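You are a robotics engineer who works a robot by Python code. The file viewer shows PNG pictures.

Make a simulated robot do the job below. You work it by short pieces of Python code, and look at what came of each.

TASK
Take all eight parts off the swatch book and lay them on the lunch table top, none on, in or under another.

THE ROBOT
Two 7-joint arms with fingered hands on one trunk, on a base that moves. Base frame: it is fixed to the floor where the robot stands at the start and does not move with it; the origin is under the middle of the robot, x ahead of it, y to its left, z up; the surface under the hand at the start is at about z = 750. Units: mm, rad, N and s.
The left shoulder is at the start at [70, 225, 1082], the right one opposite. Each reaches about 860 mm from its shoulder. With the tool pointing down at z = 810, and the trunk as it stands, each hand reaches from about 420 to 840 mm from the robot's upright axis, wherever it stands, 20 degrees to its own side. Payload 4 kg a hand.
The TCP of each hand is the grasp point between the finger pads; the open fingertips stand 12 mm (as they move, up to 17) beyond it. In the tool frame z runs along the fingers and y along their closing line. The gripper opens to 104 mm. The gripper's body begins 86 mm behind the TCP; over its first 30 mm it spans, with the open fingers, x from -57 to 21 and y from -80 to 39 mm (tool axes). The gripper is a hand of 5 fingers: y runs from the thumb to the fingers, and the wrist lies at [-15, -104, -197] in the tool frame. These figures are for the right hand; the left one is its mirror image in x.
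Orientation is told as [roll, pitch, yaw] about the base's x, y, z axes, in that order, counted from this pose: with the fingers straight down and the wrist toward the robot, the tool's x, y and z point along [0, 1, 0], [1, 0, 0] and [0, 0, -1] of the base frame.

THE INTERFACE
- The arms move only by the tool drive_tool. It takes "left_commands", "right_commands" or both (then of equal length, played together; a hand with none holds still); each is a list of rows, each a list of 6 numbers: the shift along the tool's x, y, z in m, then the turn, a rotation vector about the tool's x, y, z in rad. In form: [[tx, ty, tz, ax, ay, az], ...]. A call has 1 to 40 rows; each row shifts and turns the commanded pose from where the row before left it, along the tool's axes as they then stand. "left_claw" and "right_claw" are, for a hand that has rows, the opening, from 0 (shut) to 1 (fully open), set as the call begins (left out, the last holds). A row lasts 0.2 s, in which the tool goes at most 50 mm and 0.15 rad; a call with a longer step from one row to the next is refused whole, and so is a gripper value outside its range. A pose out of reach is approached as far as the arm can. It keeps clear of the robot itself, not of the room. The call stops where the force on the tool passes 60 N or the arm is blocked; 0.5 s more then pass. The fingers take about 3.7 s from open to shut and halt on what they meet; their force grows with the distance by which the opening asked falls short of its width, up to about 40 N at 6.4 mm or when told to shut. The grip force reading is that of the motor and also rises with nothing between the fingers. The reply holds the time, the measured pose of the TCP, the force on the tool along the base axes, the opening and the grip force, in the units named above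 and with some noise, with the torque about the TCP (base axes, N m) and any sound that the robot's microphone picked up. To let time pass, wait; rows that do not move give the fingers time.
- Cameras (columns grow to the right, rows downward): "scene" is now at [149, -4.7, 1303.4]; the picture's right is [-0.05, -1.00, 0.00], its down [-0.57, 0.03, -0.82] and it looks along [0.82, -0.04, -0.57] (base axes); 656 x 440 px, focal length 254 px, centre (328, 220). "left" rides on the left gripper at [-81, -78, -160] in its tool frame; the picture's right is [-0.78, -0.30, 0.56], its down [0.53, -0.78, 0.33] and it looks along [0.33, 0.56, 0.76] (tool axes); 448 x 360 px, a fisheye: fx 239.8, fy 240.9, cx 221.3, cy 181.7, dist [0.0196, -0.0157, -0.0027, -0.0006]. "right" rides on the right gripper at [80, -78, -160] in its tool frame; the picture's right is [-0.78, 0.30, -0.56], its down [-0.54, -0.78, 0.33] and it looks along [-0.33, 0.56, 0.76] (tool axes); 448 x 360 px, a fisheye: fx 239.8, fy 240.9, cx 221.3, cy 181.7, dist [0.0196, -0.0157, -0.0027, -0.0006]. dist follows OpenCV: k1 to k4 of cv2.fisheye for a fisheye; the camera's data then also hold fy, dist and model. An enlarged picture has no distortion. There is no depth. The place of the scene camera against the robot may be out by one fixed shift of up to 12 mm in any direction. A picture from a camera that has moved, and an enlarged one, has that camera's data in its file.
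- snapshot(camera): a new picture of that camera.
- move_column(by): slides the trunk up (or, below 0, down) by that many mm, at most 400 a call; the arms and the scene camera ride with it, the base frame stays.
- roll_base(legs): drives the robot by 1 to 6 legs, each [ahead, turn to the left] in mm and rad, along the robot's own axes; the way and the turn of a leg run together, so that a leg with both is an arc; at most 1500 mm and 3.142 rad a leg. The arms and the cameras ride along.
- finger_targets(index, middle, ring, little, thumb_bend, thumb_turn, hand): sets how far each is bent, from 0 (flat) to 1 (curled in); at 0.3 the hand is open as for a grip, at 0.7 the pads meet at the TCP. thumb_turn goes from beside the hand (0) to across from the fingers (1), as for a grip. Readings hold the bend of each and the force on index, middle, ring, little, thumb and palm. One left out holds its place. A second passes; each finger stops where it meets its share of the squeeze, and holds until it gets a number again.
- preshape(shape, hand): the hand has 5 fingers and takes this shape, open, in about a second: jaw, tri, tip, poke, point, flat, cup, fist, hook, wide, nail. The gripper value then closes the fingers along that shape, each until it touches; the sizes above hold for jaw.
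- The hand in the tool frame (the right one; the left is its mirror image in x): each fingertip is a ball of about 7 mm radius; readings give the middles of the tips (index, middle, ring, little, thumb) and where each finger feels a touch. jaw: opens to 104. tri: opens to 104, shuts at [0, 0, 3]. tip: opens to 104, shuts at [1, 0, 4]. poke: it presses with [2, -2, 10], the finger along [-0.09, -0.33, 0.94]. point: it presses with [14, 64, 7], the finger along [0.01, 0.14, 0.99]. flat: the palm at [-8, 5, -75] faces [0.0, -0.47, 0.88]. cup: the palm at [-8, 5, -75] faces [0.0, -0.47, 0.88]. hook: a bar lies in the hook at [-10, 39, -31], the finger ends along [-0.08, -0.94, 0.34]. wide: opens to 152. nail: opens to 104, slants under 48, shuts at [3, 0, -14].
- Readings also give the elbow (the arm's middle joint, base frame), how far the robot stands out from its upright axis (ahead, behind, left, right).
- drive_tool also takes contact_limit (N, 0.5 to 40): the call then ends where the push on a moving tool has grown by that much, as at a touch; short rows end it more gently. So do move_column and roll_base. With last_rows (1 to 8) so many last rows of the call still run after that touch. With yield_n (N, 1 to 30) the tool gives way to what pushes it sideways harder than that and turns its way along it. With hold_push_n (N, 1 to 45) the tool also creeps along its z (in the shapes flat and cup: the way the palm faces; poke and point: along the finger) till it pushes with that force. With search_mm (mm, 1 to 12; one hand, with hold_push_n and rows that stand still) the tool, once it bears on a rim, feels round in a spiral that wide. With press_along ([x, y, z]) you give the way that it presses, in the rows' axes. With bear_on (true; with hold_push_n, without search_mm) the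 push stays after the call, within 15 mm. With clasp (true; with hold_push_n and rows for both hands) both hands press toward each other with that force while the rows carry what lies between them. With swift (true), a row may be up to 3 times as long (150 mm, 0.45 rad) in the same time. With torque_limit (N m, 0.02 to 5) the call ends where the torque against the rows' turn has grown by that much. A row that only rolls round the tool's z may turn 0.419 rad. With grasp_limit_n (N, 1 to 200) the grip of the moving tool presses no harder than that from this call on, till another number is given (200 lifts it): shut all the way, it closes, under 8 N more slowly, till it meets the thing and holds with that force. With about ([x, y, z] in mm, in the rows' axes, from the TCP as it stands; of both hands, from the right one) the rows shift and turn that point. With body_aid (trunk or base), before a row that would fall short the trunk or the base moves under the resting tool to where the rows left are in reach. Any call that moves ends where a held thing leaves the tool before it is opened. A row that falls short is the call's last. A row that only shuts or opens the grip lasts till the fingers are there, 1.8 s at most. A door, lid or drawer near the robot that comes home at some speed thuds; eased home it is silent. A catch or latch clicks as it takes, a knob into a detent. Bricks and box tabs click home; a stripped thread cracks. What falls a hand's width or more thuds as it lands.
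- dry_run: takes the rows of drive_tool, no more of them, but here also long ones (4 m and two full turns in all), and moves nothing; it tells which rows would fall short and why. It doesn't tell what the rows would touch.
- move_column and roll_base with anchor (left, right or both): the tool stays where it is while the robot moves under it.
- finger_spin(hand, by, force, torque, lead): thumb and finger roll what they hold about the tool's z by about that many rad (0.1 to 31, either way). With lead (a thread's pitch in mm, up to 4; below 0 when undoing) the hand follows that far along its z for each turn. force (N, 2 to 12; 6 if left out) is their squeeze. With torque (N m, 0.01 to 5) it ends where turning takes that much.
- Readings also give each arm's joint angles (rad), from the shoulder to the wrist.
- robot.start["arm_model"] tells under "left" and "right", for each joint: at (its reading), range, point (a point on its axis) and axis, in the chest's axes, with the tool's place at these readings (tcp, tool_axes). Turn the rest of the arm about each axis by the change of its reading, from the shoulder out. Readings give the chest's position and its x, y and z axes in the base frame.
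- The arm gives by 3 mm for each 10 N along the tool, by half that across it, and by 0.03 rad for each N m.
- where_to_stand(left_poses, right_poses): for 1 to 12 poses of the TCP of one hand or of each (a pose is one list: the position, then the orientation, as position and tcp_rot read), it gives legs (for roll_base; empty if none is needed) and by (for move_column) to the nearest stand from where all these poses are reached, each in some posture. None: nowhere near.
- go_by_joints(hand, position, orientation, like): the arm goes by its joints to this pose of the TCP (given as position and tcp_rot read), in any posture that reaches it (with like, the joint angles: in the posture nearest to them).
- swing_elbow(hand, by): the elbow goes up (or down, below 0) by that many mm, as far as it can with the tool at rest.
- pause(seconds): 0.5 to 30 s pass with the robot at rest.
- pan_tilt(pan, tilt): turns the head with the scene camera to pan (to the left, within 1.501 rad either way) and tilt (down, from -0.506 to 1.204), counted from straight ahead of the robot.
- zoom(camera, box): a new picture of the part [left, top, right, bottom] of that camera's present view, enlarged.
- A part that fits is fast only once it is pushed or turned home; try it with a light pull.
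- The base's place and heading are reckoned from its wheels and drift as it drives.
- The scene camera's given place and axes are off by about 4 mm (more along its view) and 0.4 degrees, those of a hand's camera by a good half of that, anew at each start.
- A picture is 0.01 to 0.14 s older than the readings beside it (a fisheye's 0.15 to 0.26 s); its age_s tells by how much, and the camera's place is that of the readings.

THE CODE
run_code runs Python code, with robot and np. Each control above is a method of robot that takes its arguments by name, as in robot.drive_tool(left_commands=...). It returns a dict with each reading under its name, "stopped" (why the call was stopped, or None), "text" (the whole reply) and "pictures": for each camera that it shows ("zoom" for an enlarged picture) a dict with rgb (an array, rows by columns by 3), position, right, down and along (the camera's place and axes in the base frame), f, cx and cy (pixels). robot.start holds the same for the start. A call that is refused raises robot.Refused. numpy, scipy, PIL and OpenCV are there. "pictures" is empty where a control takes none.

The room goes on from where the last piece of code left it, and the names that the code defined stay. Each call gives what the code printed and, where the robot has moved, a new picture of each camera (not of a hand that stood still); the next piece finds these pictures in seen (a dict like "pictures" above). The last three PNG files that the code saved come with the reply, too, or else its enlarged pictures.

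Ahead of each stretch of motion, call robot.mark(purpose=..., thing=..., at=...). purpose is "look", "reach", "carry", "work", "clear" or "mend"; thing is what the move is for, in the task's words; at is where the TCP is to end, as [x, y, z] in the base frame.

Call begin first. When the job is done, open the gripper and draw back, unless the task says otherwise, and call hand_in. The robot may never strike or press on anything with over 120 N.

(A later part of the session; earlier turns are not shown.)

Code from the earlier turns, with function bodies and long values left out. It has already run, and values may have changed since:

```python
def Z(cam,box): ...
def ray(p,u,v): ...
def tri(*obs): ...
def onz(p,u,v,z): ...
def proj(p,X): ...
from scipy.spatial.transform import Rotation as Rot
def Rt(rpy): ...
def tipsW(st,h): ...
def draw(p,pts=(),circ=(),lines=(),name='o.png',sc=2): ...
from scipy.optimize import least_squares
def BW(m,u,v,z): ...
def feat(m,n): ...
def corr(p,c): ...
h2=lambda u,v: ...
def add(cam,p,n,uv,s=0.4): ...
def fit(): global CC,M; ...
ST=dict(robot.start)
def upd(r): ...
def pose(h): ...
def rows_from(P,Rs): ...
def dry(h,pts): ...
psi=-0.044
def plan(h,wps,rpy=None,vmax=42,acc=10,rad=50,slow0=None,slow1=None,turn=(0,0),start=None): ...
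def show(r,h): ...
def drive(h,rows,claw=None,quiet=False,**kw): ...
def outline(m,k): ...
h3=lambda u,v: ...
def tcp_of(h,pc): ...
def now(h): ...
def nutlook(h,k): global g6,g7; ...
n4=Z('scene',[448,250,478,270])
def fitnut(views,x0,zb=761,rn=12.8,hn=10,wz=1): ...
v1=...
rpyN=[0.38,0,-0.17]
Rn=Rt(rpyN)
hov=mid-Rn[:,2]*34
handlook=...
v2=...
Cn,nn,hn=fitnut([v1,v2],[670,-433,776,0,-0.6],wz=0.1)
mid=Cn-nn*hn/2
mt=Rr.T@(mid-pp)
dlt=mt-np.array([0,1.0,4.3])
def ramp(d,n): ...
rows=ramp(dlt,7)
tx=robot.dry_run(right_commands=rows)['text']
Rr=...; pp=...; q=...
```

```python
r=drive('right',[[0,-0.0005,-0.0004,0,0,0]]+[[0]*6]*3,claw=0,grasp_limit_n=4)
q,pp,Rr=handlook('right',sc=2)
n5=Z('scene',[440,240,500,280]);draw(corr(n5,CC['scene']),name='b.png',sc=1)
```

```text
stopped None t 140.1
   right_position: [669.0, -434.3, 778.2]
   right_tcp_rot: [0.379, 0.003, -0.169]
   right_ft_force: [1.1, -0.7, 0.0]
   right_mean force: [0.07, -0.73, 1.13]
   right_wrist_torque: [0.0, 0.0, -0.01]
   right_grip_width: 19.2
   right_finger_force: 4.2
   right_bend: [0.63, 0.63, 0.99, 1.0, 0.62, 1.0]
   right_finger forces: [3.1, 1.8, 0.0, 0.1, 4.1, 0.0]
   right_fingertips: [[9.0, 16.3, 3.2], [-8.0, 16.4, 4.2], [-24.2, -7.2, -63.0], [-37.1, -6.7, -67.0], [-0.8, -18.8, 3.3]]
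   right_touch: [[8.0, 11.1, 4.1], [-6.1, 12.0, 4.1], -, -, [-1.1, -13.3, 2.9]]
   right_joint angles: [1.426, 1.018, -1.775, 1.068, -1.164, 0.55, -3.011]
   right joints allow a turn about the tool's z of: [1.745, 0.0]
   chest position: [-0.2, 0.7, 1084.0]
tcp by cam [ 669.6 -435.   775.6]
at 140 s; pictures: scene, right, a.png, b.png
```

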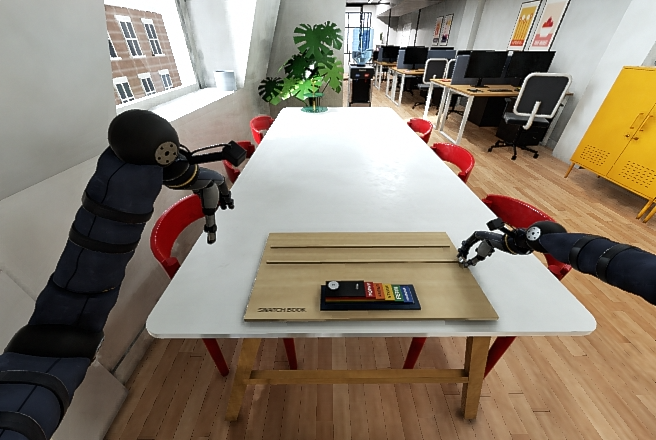

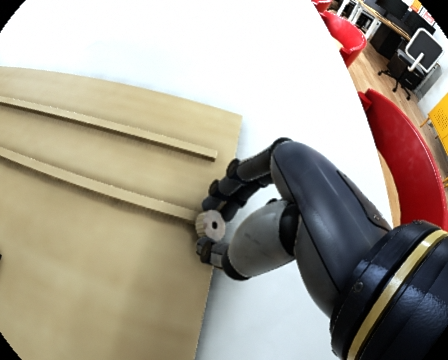

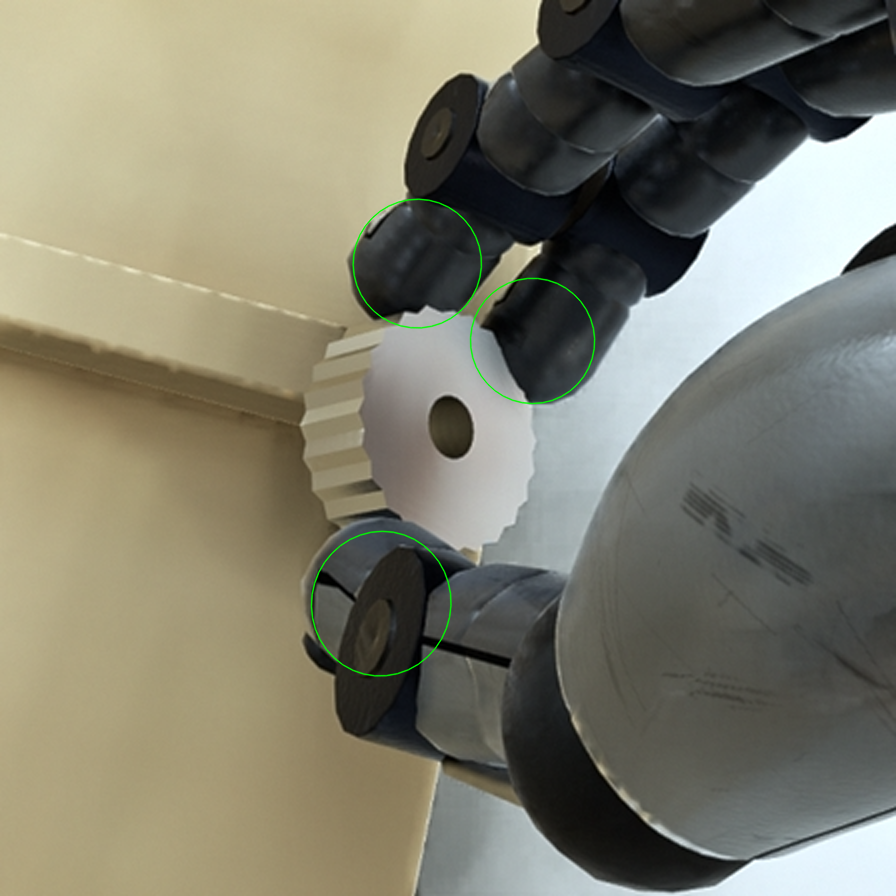

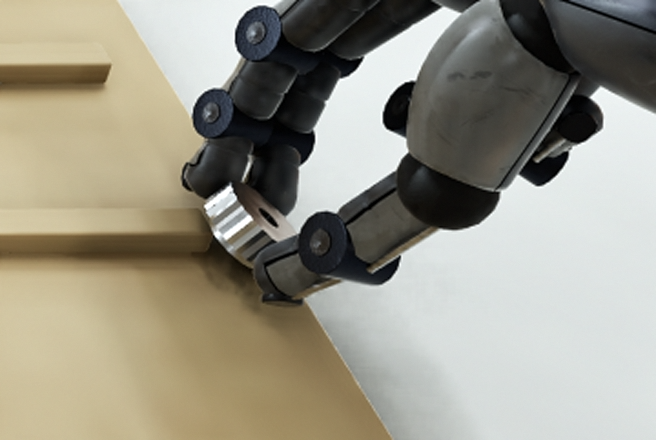

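```python
p0,_=pose('right')
for T,rp in [((722,-492),[-0.12,0,-0.6]),((715,-488),[-0.05,0,-0.6]),((705,-485),[0,0,-0.6])]:
    rows=plan('right',[(p0[0],p0[1]-4,800),(T[0],T[1],795),(T[0],T[1],770)],rp,vmax=14,acc=4,rad=[(14,25),(25,15)],turn=(10,8))
    tx=robot.dry_run(right_commands=rows+[[0,0,0.012,0,0,0]])['text'];print(T,len(rows),tx)
    if 'every row' in tx: break
def down(h,mm,step=1.2,lim=2.0):
    _,Rr=pose(h);dv=Rr.T@np.array([0,0,-step])/1000
    return drive(h,[list(dv)+[0,0,0]]*int(np.ceil(mm/step)),contact_limit=lim)
if 'every row' in tx:
    robot.mark(purpose="carry",thing="right thumb nut",at=[T[0],T[1],762])
    r=drive('right',rows)
    if not r['stopped']:
        r=down('right',13)
    q,pp,Rr=handlook('right',sc=2)
    n5=Z('scene',[445,230,505,270]);draw(corr(n5,CC['scene']),name='b.png',sc=1)
```

```text
(722, -492) 12 every row is in reach
right fingertips at the last pose, as now bent (base frame): [[740.0, -494.0, 752.0], [730.0, -508.0, 754.0], [706.0, -503.0, 821.0], [700.0, -512.0, 828.0], [706.0, -482.0, 754.0]]
stopped None t 142.7
   right_position: [722.8, -492.1, 768.7]
   right_tcp_rot: [-0.117, 0.004, -0.597]
   right_ft_force: [-0.4, 0.6, -0.6]
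   right_wrist_torque: [0.01, 0.01, 0.04]
   right_grip_width: 17.5
   right_finger_force: 3.9
   right_bend: [0.63, 0.63, 1.0, 1.0, 0.63, 1.0]
   right_finger forces: [3.2, 1.1, 0.1, 0.0, 4.2, 0.0]
   right_fingertips: [[9.2, 15.6, 5.1], [-8.0, 16.4, 4.2], [-25.2, -6.2, -62.5], [-36.6, -7.6, -68.1], [-0.8, -18.8, 3.3]]
   right_touch: [[6.9, 10.8, 5.0], [-4.6, 11.5, 3.5], -, -, [0.0, -13.3, 4.4]]
   right_joint angles: [1.548, 0.623, -2.115, 0.681, -1.735, 0.798, -2.264]
   right joints allow a turn about the tool's z of: [0.524, -0.349]
   chest position: [0.0, 0.6, 1084.0]
stopped stopped in row 7 (right hand): the force on the tool changed by as much as was asked; the commanded pose now lies on the row's line, as far along as the tool got t 144.7
   right_position: [722.6, -491.4, 764.2]
   right_tcp_rot: [-0.117, 0.004, -0.597]
   right_ft_force: [1.0, -0.1, 1.5]
   right_wrist_torque: [0.01, -0.03, 0.01]
   right_grip_width: 17.4
   right_finger_force: 4.0
   right_bend: [0.63, 0.63, 1.0, 1.0, 0.63, 1.0]
   right_finger forces: [4.5, 1.0, 0.0, 0.0, 4.3, 0.0]
   right_fingertips: [[9.0, 15.6, 5.0], [-8.0, 16.4, 4.2], [-25.2, -6.2, -62.5], [-36.6, -7.6, -68.1], [-0.8, -18.8, 3.3]]
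   right_touch: [[7.9, 12.2, 5.2], [-5.8, 10.1, 3.8], -, -, [0.1, -12.7, 3.8]]
   right_joint angles: [1.534, 0.616, -2.114, 0.668, -1.733, 0.789, -2.264]
   right joints allow a turn about the tool's z of: [0.524, -0.349]
   chest position: [-0.2, 0.8, 1084.0]
   stopped in row 7 (right hand): the force on the tool changed by as much as was asked; the commanded pose now lies on the row's line, as far along as the tool got
tcp by cam [ 722.5 -492.   763.6]
at 145 s; pictures: scene, right, a.png, b.png
```

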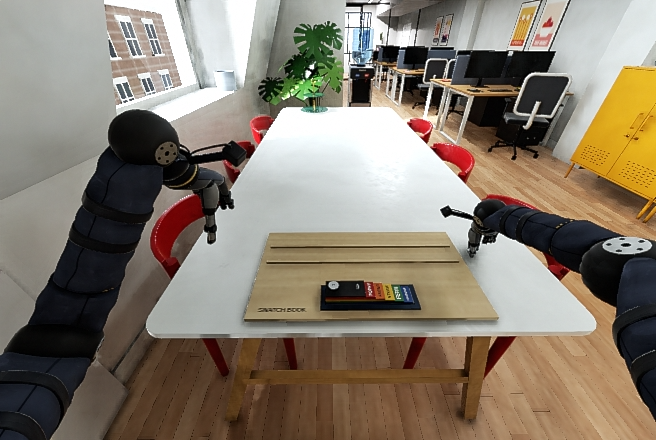

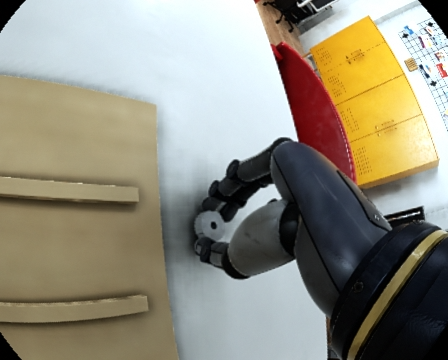

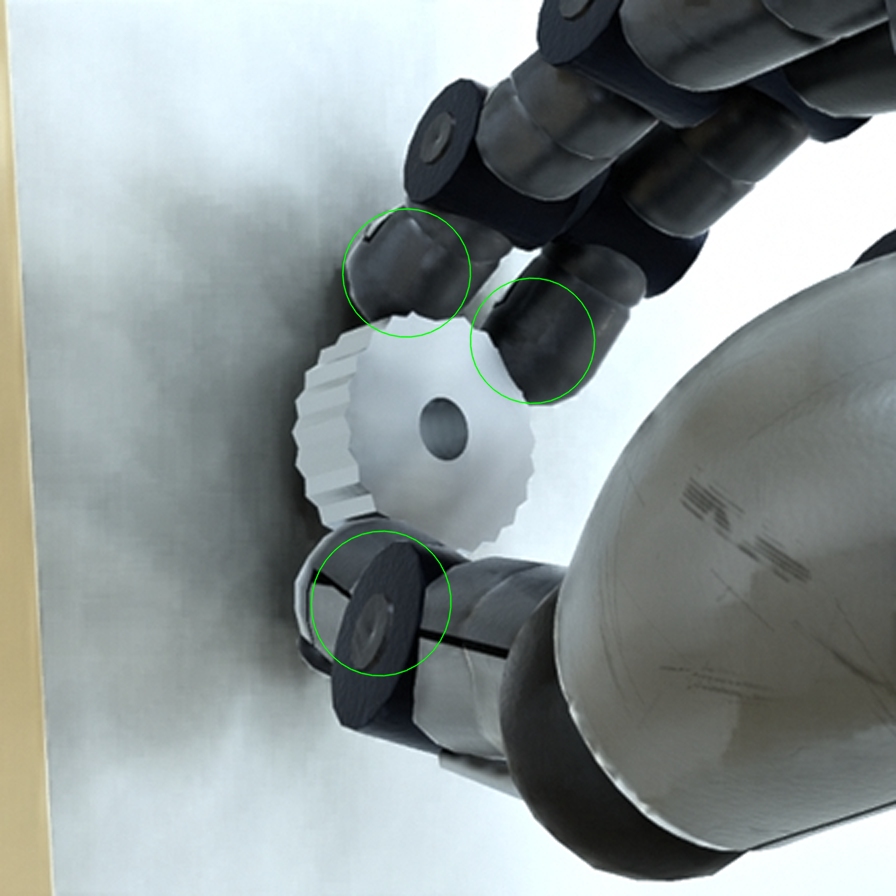

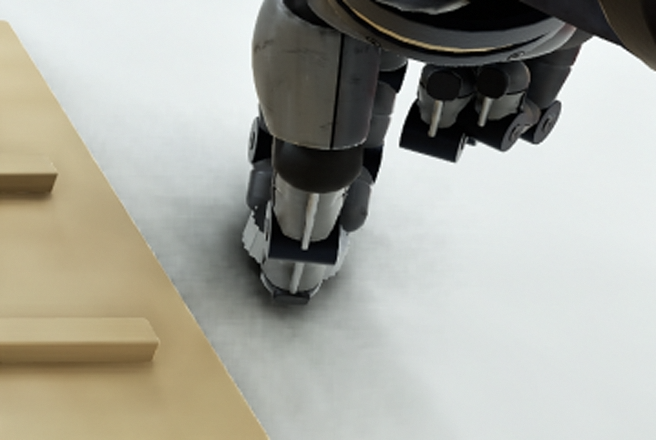

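```python
p0,_=pose('right')
rows=[[0]*6]*3+plan('right',[(p0[0],p0[1],835),(590,-420,870)],[0,0,-0.25],rad=[(45,60)],turn=(25,0),slow0=(10,7))
tx=robot.dry_run(right_commands=rows)['text'];print(len(rows),tx)
assert 'every row' in tx
robot.mark(purpose="clear",thing="right thumb nut",at=[590,-420,870])
r=drive('right',rows,claw=40/104)
n5=Z('scene',[445,230,505,270]);draw(corr(n5,CC['scene']),name='c.png',sc=1)
nL=feat(M,('nut',0))
rows=plan('left',[(nL[0],nL[1],900),(nL[0],nL[1],842)],[0,0,psi],rad=90)
tx=robot.dry_run(left_commands=rows)['text'];print(len(rows),tx)
assert 'every row' in tx and not r['stopped']
robot.mark(purpose="reach",thing="left thumb nut of the swatch book",at=[float(nL[0]),float(nL[1]),811])
upd(robot.preshape(shape='tip',hand='left'))
r=drive('left',rows,claw=42/104)
q,pp,Rr=handlook('left',pts=[nL,feat(M,('nut',1))]+[feat(M,('pl',k,n)) for k in range(6) for n in ('FR','NR')],box=[195,150,375,300]);gL=q
```

```text
14 every row is in reach
right fingertips at the last pose, as now bent (base frame): [[607.0, -414.0, 864.0], [603.0, -431.0, 865.0], [578.0, -442.0, 931.0], [574.0, -453.0, 937.0], [571.0, -414.0, 865.0]]
stopped None t 148.8
   right_position: [589.1, -419.3, 867.3]
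   right_tcp_rot: [-0.002, -0.006, -0.256]
   right_ft_force: [-0.6, -0.1, 0.5]
   right_wrist_torque: [-0.04, 0.02, 0.02]
   right_grip_width: 39.5
   right_finger_force: 0.0
   right_bend: [0.55, 0.55, 0.95, 0.96, 0.56, 1.0]
   right_finger forces: [0.0, 0.0, 0.0, 0.1, 0.0, 0.1]
   right_fingertips: [[9.4, 27.1, 3.4], [-7.4, 26.5, 3.8], [-24.8, -6.8, -55.3], [-36.3, -8.4, -62.1], [-0.6, -27.8, 2.8]]
   right_joint angles: [1.984, 1.178, -2.162, 1.7, -1.976, 0.902, -2.183]
   right joints allow a turn about the tool's z of: [2.618, -0.349]
   chest position: [-0.1, 0.7, 1084.2]
12 every row is in reach
left fingertips at the last pose, as now bent (base frame): [[623.0, -42.0, 840.0], [625.0, -25.0, 839.0], [627.0, -9.0, 843.0], [624.0, 7.0, 862.0], [507.0, -31.0, 841.0]]
stopped None t 152.5
   left_position: [567.1, -35.2, 842.2]
   left_tcp_rot: [0.004, 0.005, -0.04]
   left_ft_force: [0.0, -0.3, 0.2]
   left_wrist_torque: [0.0, 0.0, -0.01]
   left_grip_width: 41.1
   left_finger_force: 0.0
   left_bend: [0.53, 0.93, 0.95, 0.96, 0.54, 1.0]
   left_finger forces: [0.1, 0.0, 0.0, 0.1, 0.0, 0.0]
   left_fingertips: [[0.2, 27.7, 4.1], [8.7, -3.4, -47.2], [24.7, -7.1, -55.0], [36.2, -8.6, -62.0], [-0.1, -29.2, 2.4]]
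   left_joint angles: [1.141, 0.183, -1.182, 1.649, 0.539, -1.653, 1.15]
   left joints allow a turn about the tool's z of: [2.618, -1.745]
   chest position: [-0.1, 0.6, 1083.6]
tcp by cam [567.3 -36.6 843.6]
at 152 s; pictures: scene, right, left, c.png, a.png
```

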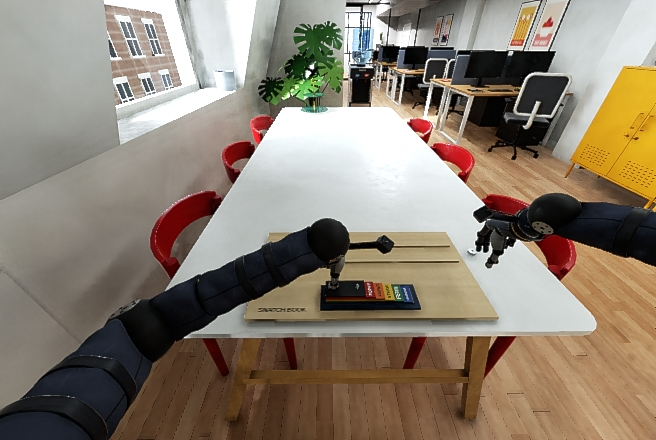

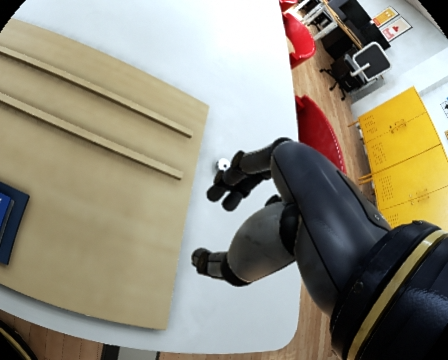

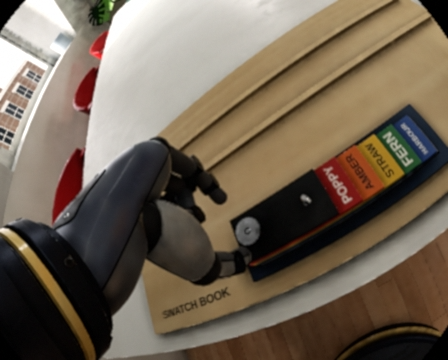

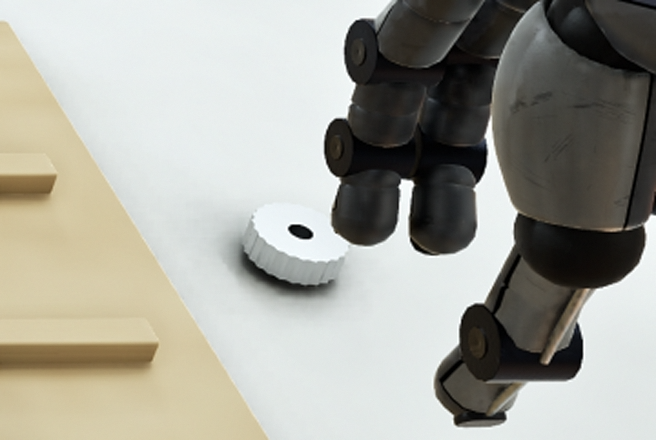

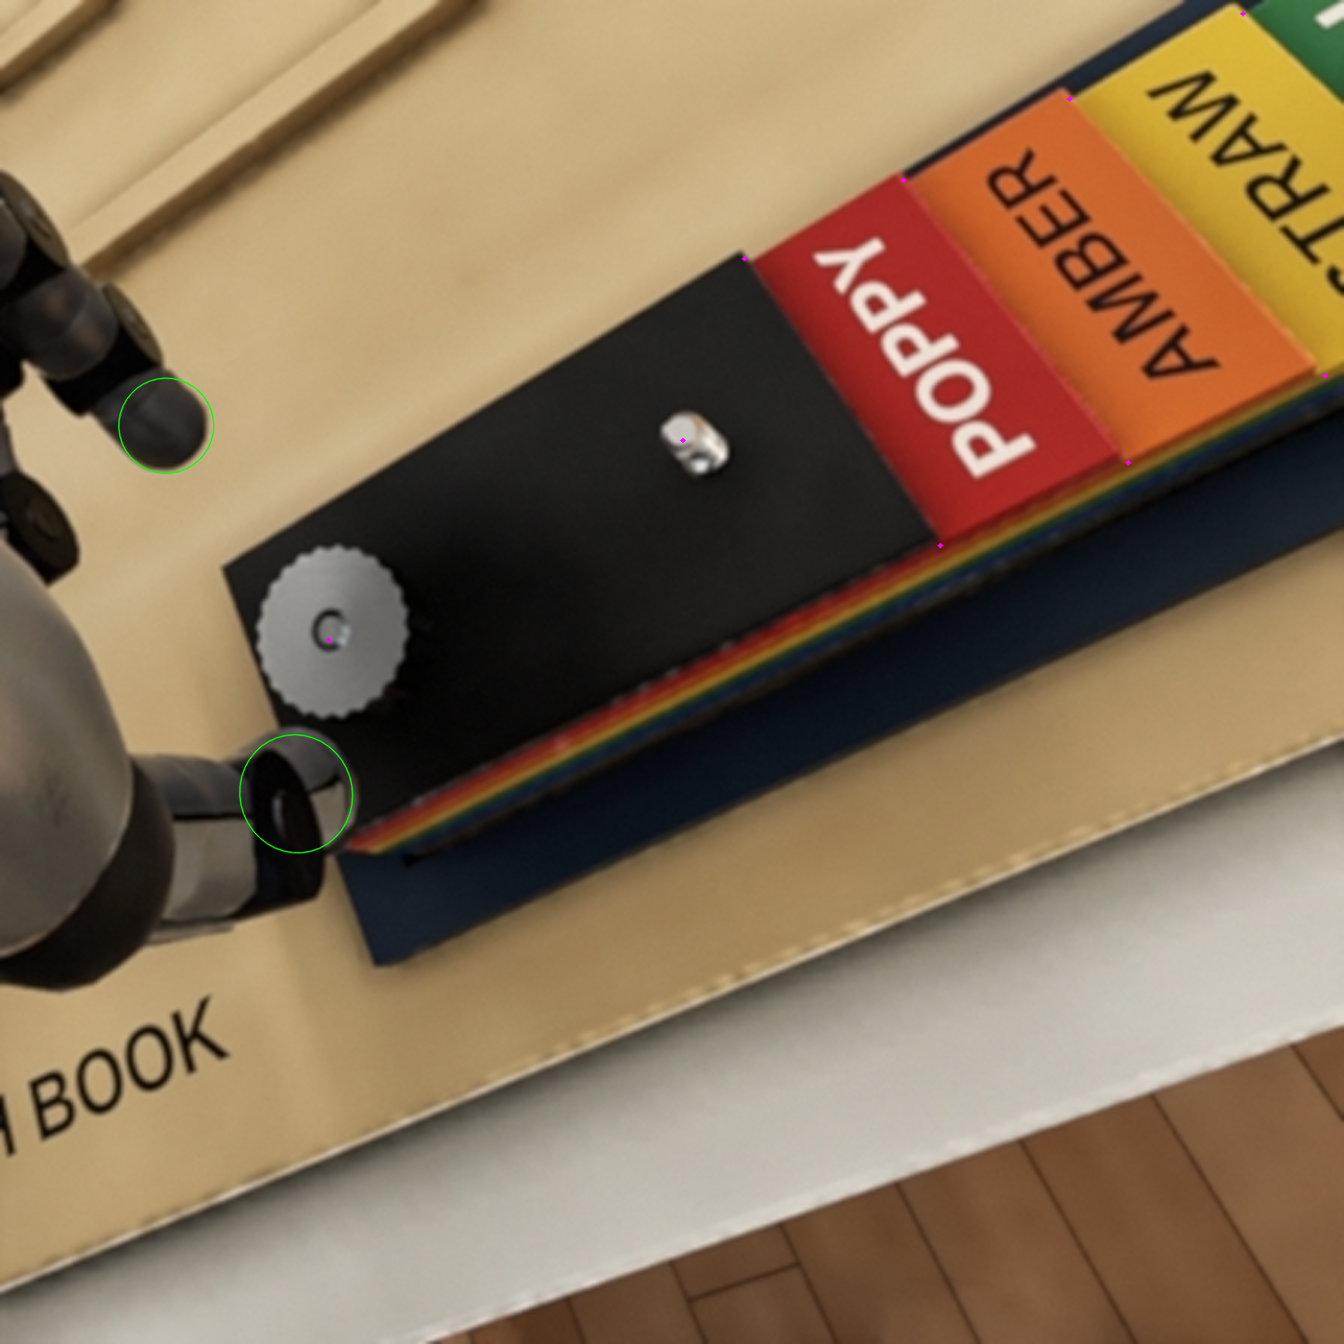

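```python
def rel(q,obs):
    A=np.zeros((3,3));b_=np.zeros(3)
    for n,uv in obs:
        o,dd=ray(q,*uv);Mx=np.eye(3)-np.outer(dd,dd);A+=Mx;b_+=Mx@(o-feat(M,n))
    dt=np.linalg.solve(A,b_)
    print('dt',dt.round(2),[round(float(np.linalg.norm(np.cross(feat(M,n)+dt-ray(q,*uv)[0],ray(q,*uv)[1]))),2) for n,uv in obs]);return dt
dt=rel(gL,[(('nut',0),h3(330,630)),(('nut',1),h3(680,431)),(('pl',0,'FL'),h3(222,568)),(('pl',0,'FR'),h3(741,250)),(('pl',1,'FR'),h3(898,172)),(('pl',2,'FR'),h3(1063,88)),(('pl',3,'FR'),h3(1234,2)),(('pl',1,'NR'),h3(1120,453)),(('pl',2,'NR'),h3(1314,367)),(('base','NL'),h3(376,966))])
tg=nL+dt+[0,0,1.0];dlt=Rr.T@(tg-pp)+[0.3,0.3,0];print(tg,dlt)
robot.mark(purpose="reach",thing="left thumb nut of the swatch book",at=[float(x) for x in tg])
r=drive('left',ramp(dlt,8),claw=33/104,contact_limit=2.5)
nutlook('left',0)
```

```text
dt [ 1.68 -0.38 -0.84] [0.24, 0.09, 0.59, 0.12, 0.23, 0.55, 0.75, 0.25, 0.38, 0.73]
[567.12121805 -35.97440639 810.29496451] [ 0.89049625  0.16096146 33.33427399]
stopped stopped in row 8 (left hand): the force on the tool changed by as much as was asked; the commanded pose now lies on the row's line, as far along as the tool got t 154.9
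   left_position: [565.3, -31.9, 811.4]
   left_tcp_rot: [0.004, 0.003, -0.04]
   left_ft_force: [-0.5, 0.1, 0.8]
   left_wrist_torque: [0.0, -0.04, 0.01]
   left_grip_width: 32.1
   left_finger_force: 0.1
   left_bend: [0.57, 0.93, 0.95, 0.96, 0.58, 1.0]
   left_finger forces: [0.9, 0.1, 0.0, 0.1, 0.0, 0.1]
   left_fingertips: [[-0.1, 22.0, 4.2], [8.7, -3.4, -47.2], [24.7, -7.1, -55.0], [36.7, -8.2, -61.9], [-0.1, -24.7, 3.3]]
   left_touch: [[-2.9, 24.8, 12.4], -, -, -, -]
   left_joint angles: [1.087, 0.195, -1.21, 1.642, 0.492, -1.602, 1.162]
   left joints allow a turn about the tool's z of: [2.618, -1.745]
   chest position: [-0.3, 0.6, 1083.6]
   stopped in row 8 (left hand): the force on the tool changed by as much as was asked; the commanded pose now lies on the row's line, as far along as the tool got
[565.73366387 -35.49044602 811.91970143]
at 155 s; pictures: scene, left, a.png, b.png
```

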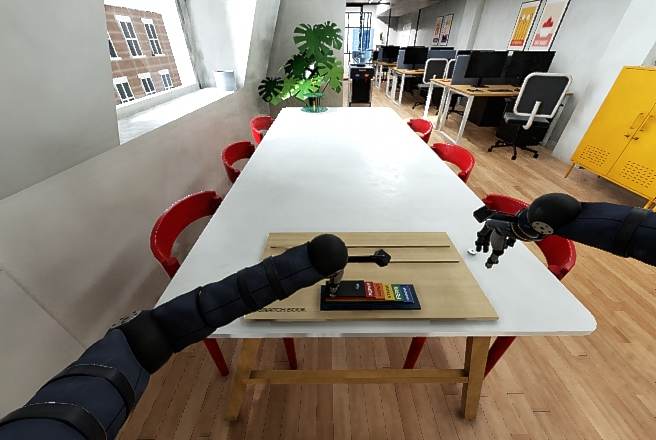

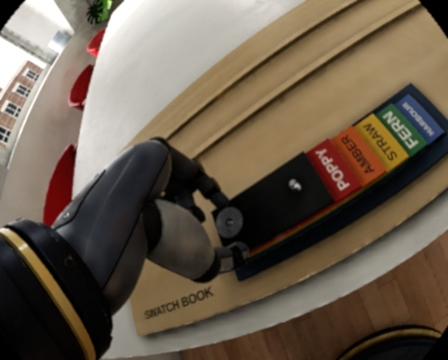

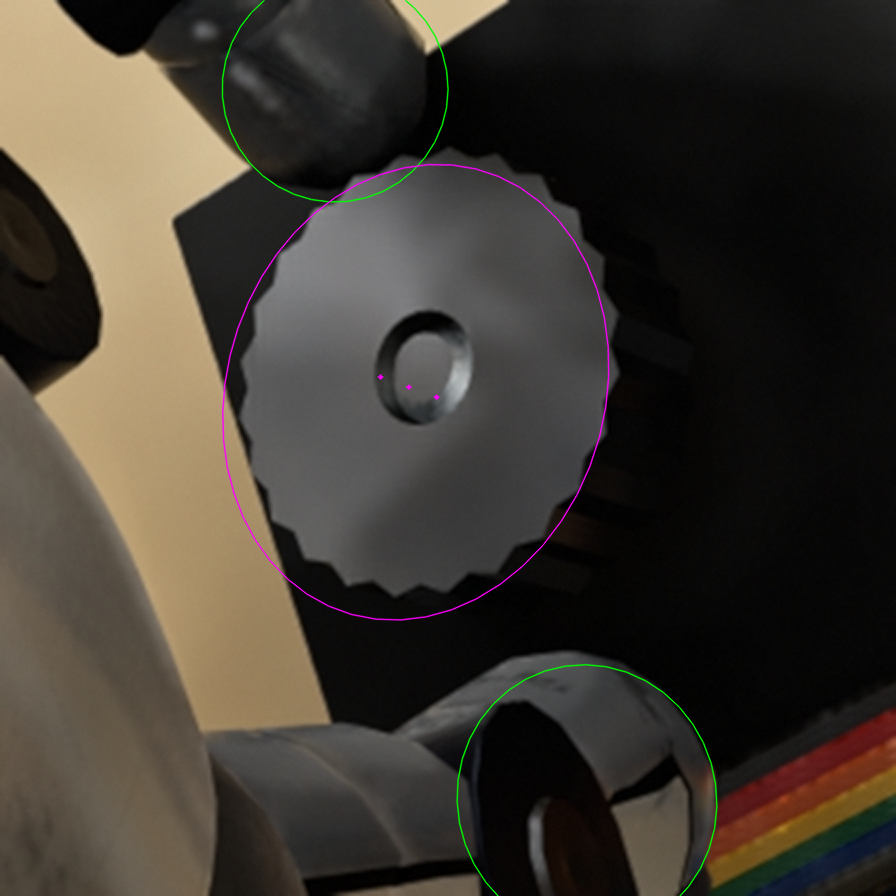

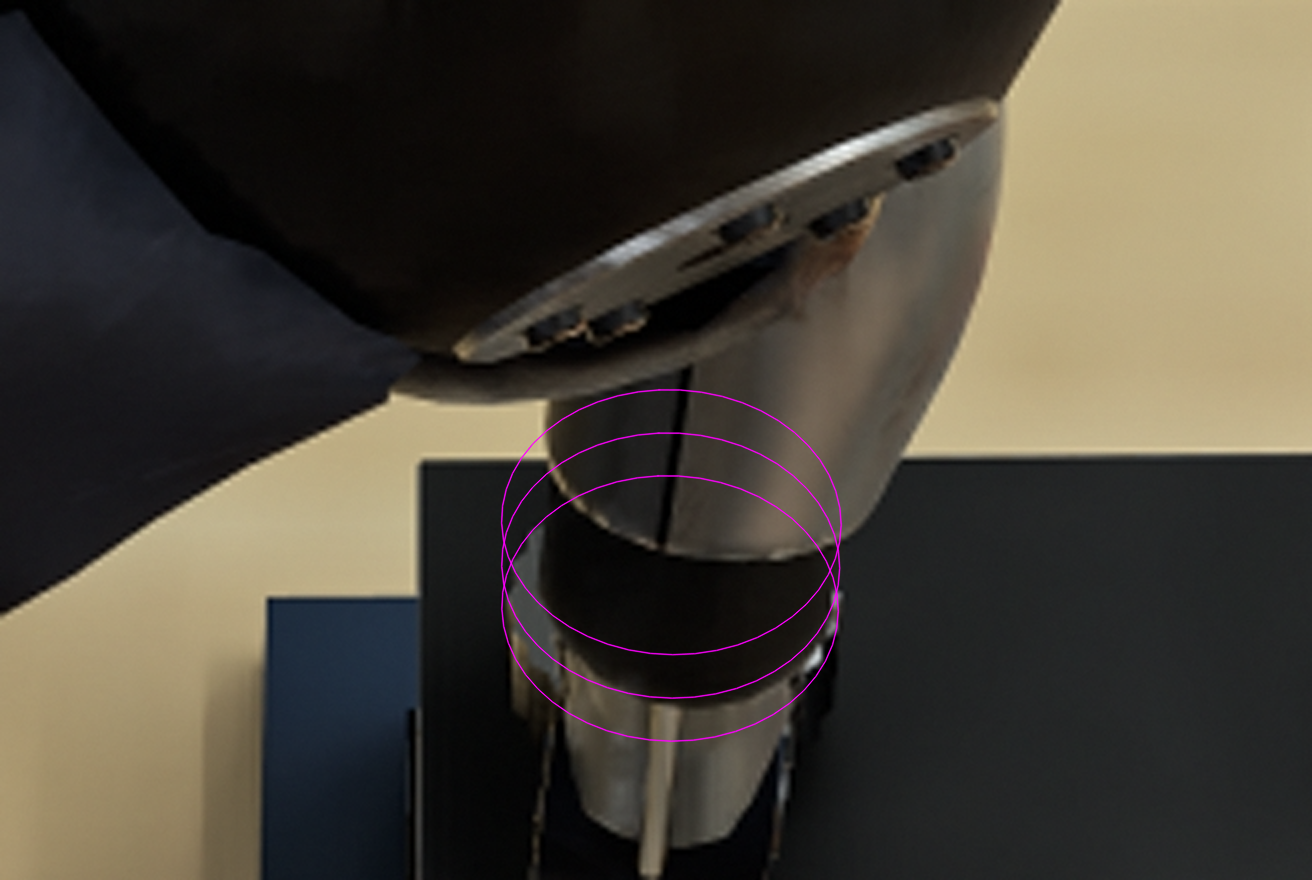

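```python
robot.mark(purpose="work",thing="left thumb nut of the swatch book",at=[566,-36,814])
drive('left',[[0,0.0015,-0.0002,0,0,0]],quiet=True)
def spin(by):
    r=upd(robot.finger_spin(hand='left',by=by,force=6,lead=-1.0))
    if r['stopped'] and 'come off' in r['stopped']:
        r2=drive('left',[[0]*6],grasp_limit_n=2,quiet=True);show(r,'left');show(r2,'left')
    else: show(r,'left')
    nutlook('left',0);return r
r=spin(-12.5)
```

```text
stopped None t 218.1
   left_position: [564.5, -37.7, 813.8]
   left_tcp_rot: [0.005, 0.0, 1.706]
   left_ft_force: [-0.6, 0.2, 1.1]
   left_mean force: [0.47, 0.02, -0.31]
   left_wrist_torque: [0.02, 0.02, 0.02]
   left_grip_width: 33.7
   left_finger_force: 0.1
   left_bend: [0.58, 0.94, 0.97, 0.99, 0.57, 1.0]
   left_finger forces: [0.0, 0.0, 0.1, 0.0, 0.0, 0.1]
   left_fingertips: [[-0.4, 22.6, 4.1], [8.0, -3.9, -49.4], [24.6, -7.0, -57.2], [36.5, -6.6, -65.3], [0.0, -24.2, 2.9]]
   left_joint angles: [1.482, -0.323, -1.721, 0.649, 1.319, -2.009, 2.632]
   chest position: [-0.1, 0.5, 1084.0]
   fingers rolled: -4.747
   strokes: 12
[565.11105613 -34.76330586 814.22573227]
at 218 s; pictures: scene, left, a.png, b.png
```

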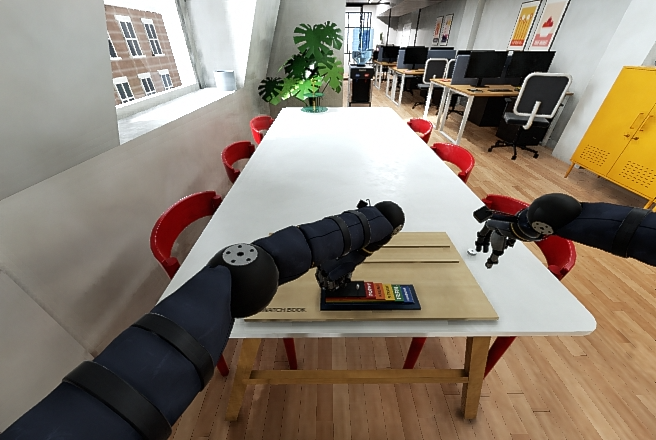

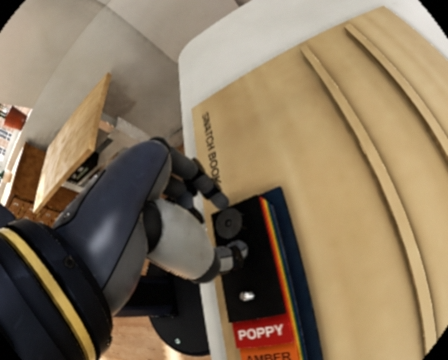

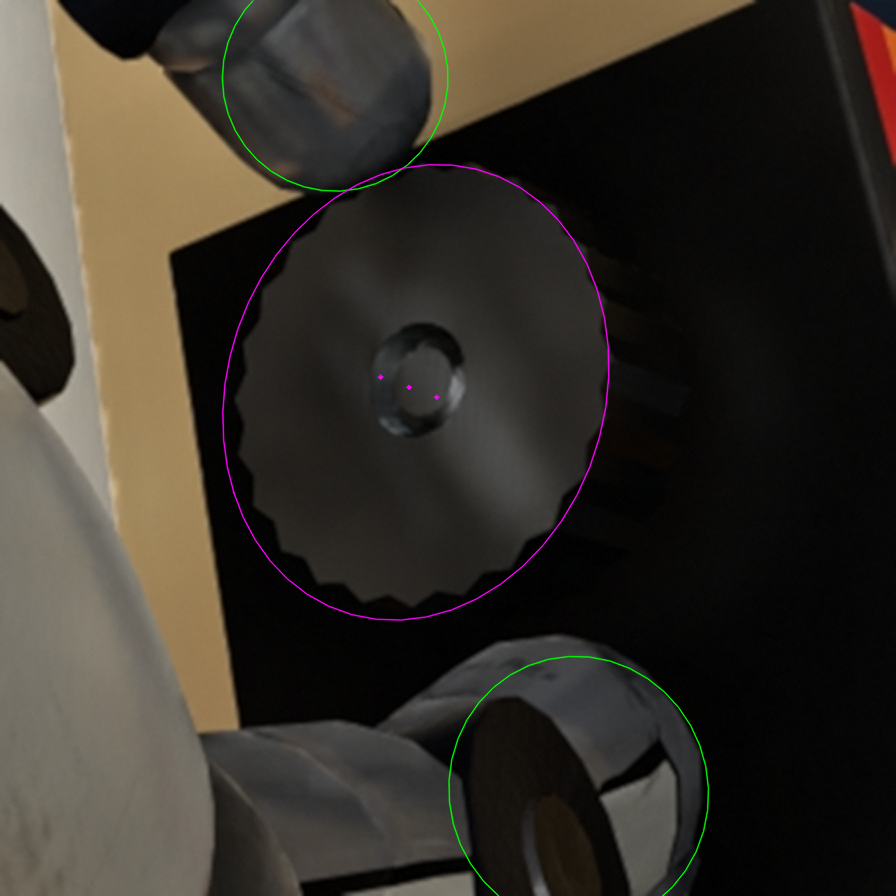

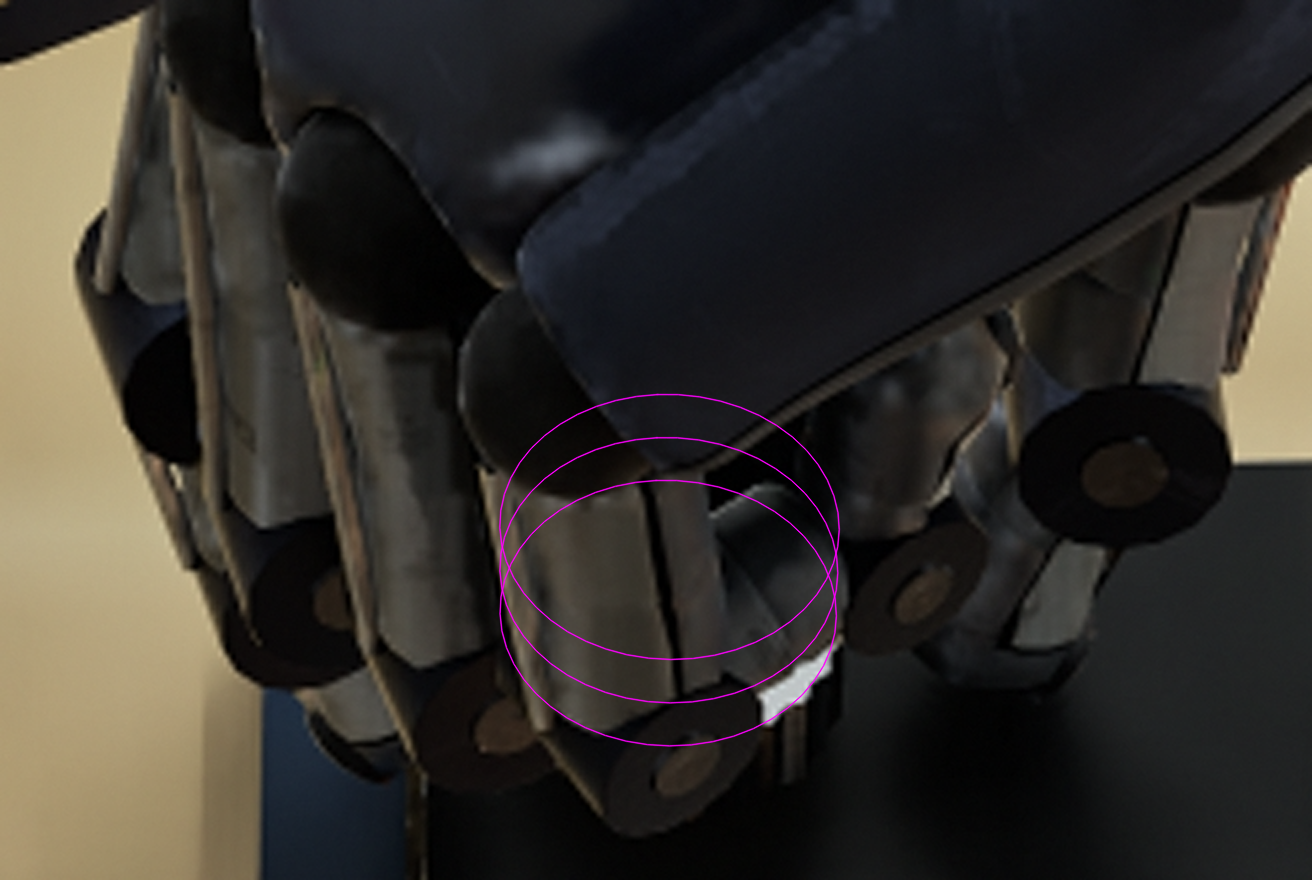

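```python
def rz(a,n,dz=0): return [[0,0,dz/1000/n,0,0,a/n]]*n
for y0_,y1_ in [(-2.5,1.0),(-2.2,1.2),(-2.2,0.8),(-1.9,1.0),(-1.6,1.2)]:
    rows=rz(1.706-y0_,13)+rz(y0_-y1_,12)+rz(y1_-y0_,12)
    print(y0_,y1_,robot.dry_run(left_commands=rows)['text'].split('\n')[0])
AM=robot.start['arm_model']
def fk(h,qq):
    m=AM[h];P=np.array(m['point']+[m['tcp']],float);A=np.array(m['axis'],float);Rr=np.eye(3)
    for i in range(7):
        Ri=Rot.from_rotvec(A[i]/np.linalg.norm(A[i])*(qq[i]-m['at'][i])).as_matrix()
        P[i+1:]=(P[i+1:]-P[i])@Ri.T+P[i];A[i+1:]=A[i+1:]@Ri.T;Rr=Ri@Rr
    return P+np.array(ST['chest position']),Rr@np.array(m['tool_axes']).T
print(fk('left',ST['left_joint angles'])[0][-1],fk('left',[1.087, 0.195, -1.21, 1.642, 0.492, -1.602, 1.162])[0][-1],fk('left',[1.141, 0.183, -1.182, 1.649, 0.539, -1.653, 1.15])[0][-1])
```

```text
-2.5 1.0 every row is in reach
-2.2 1.2 every row is in reach
-2.2 0.8 every row is in reach
-1.9 1.0 every row is in reach
-1.6 1.2 every row is in reach
[563.84684153 -35.10625987 814.26046756] [564.88747534 -32.96514467 812.23450376] [566.67946494 -34.30544465 843.63015091]
at 218 s; pictures: scene
```

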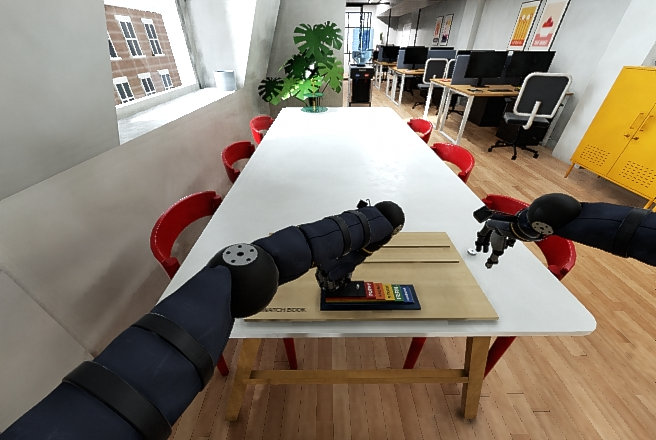

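```python
def turnrows(a,vmax=0.25,d=(0,0,0)):
    n=int(np.ceil(abs(a)/vmax))+2;w=np.ones(n);w[0]=w[-1]=1/3;w[1]=w[-2]=2/3;w/=w.sum()
    rows=[];th=0
    for x in w:
        rows.append(list(Rot.from_rotvec([0,0,-th]).apply(np.array(d,float))*x/1000)+[0,0,a*x]);th+=a*x
    return rows
robot.mark(purpose="work",thing="left thumb nut of the swatch book",at=[566,-36,814])
rows=turnrows(1.706+2.3,0.27,(0,0,0.8))
try: print(robot.dry_run(left_commands=rows)['text']); r=drive('left',rows,claw=42/104)
except robot.Refused as ex:
    print(ex); r=drive('left',turnrows(1.706+2.3,0.27),claw=42/104)
if not r['stopped']:
    show(upd(robot.preshape(shape='tri',hand='left')),'left')
nutlook('left',0)
```

```text
every row is in reach
left fingertips at the last pose, as now bent (base frame): [[548.0, -53.0, 809.0], [573.0, -39.0, 861.0], [588.0, -48.0, 870.0], [597.0, -56.0, 877.0], [580.0, -18.0, 809.0]]
stopped None t 222.0
   left_position: [564.3, -37.8, 813.3]
   left_tcp_rot: [-0.006, -0.004, -2.303]
   left_ft_force: [0.6, 0.6, 0.5]
   left_wrist_torque: [0.02, -0.02, 0.01]
   left_grip_width: 43.2
   left_finger_force: 0.1
   left_bend: [0.54, 0.93, 0.95, 0.96, 0.53, 1.0]
   left_finger forces: [0.1, 0.1, 0.0, 0.1, 0.1, 0.0]
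   left_fingertips: [[-0.4, 27.8, 4.3], [9.0, -3.7, -46.5], [25.6, -7.4, -54.0], [35.8, -8.8, -62.0], [-0.6, -28.9, 3.6]]
   left_joint angles: [1.412, 0.033, -1.48, 0.737, 2.051, -1.546, -1.63]
   left joints allow a turn about the tool's z of: [0.349, -4.014]
   chest position: [0.8, 0.1, 1082.4]
stopped None t 222.9
   left_position: [563.2, -36.0, 813.2]
   left_tcp_rot: [-0.006, -0.001, -2.303]
   left_ft_force: [0.6, -0.7, -0.7]
   left_wrist_torque: [0.02, -0.01, 0.02]
   left_grip_width: 96.2
   left_finger_force: 0.1
   left_bend: [0.3, 0.33, 0.95, 0.96, 0.34, 0.98]
   left_finger forces: [0.1, 0.0, 0.0, 0.0, 0.0, 0.1]
   left_fingertips: [[-8.1, 59.4, 3.4], [8.3, 55.2, 4.1], [25.6, -7.4, -54.0], [35.8, -8.8, -62.0], [0.4, -58.8, 1.8]]
   left_joint angles: [1.414, 0.033, -1.482, 0.738, 2.051, -1.545, -1.627]
   chest position: [0.7, 0.3, 1082.4]
[560.52987401 -36.43983083 812.50427659]
at 225 s; pictures: scene, left, a.png, b.png
```

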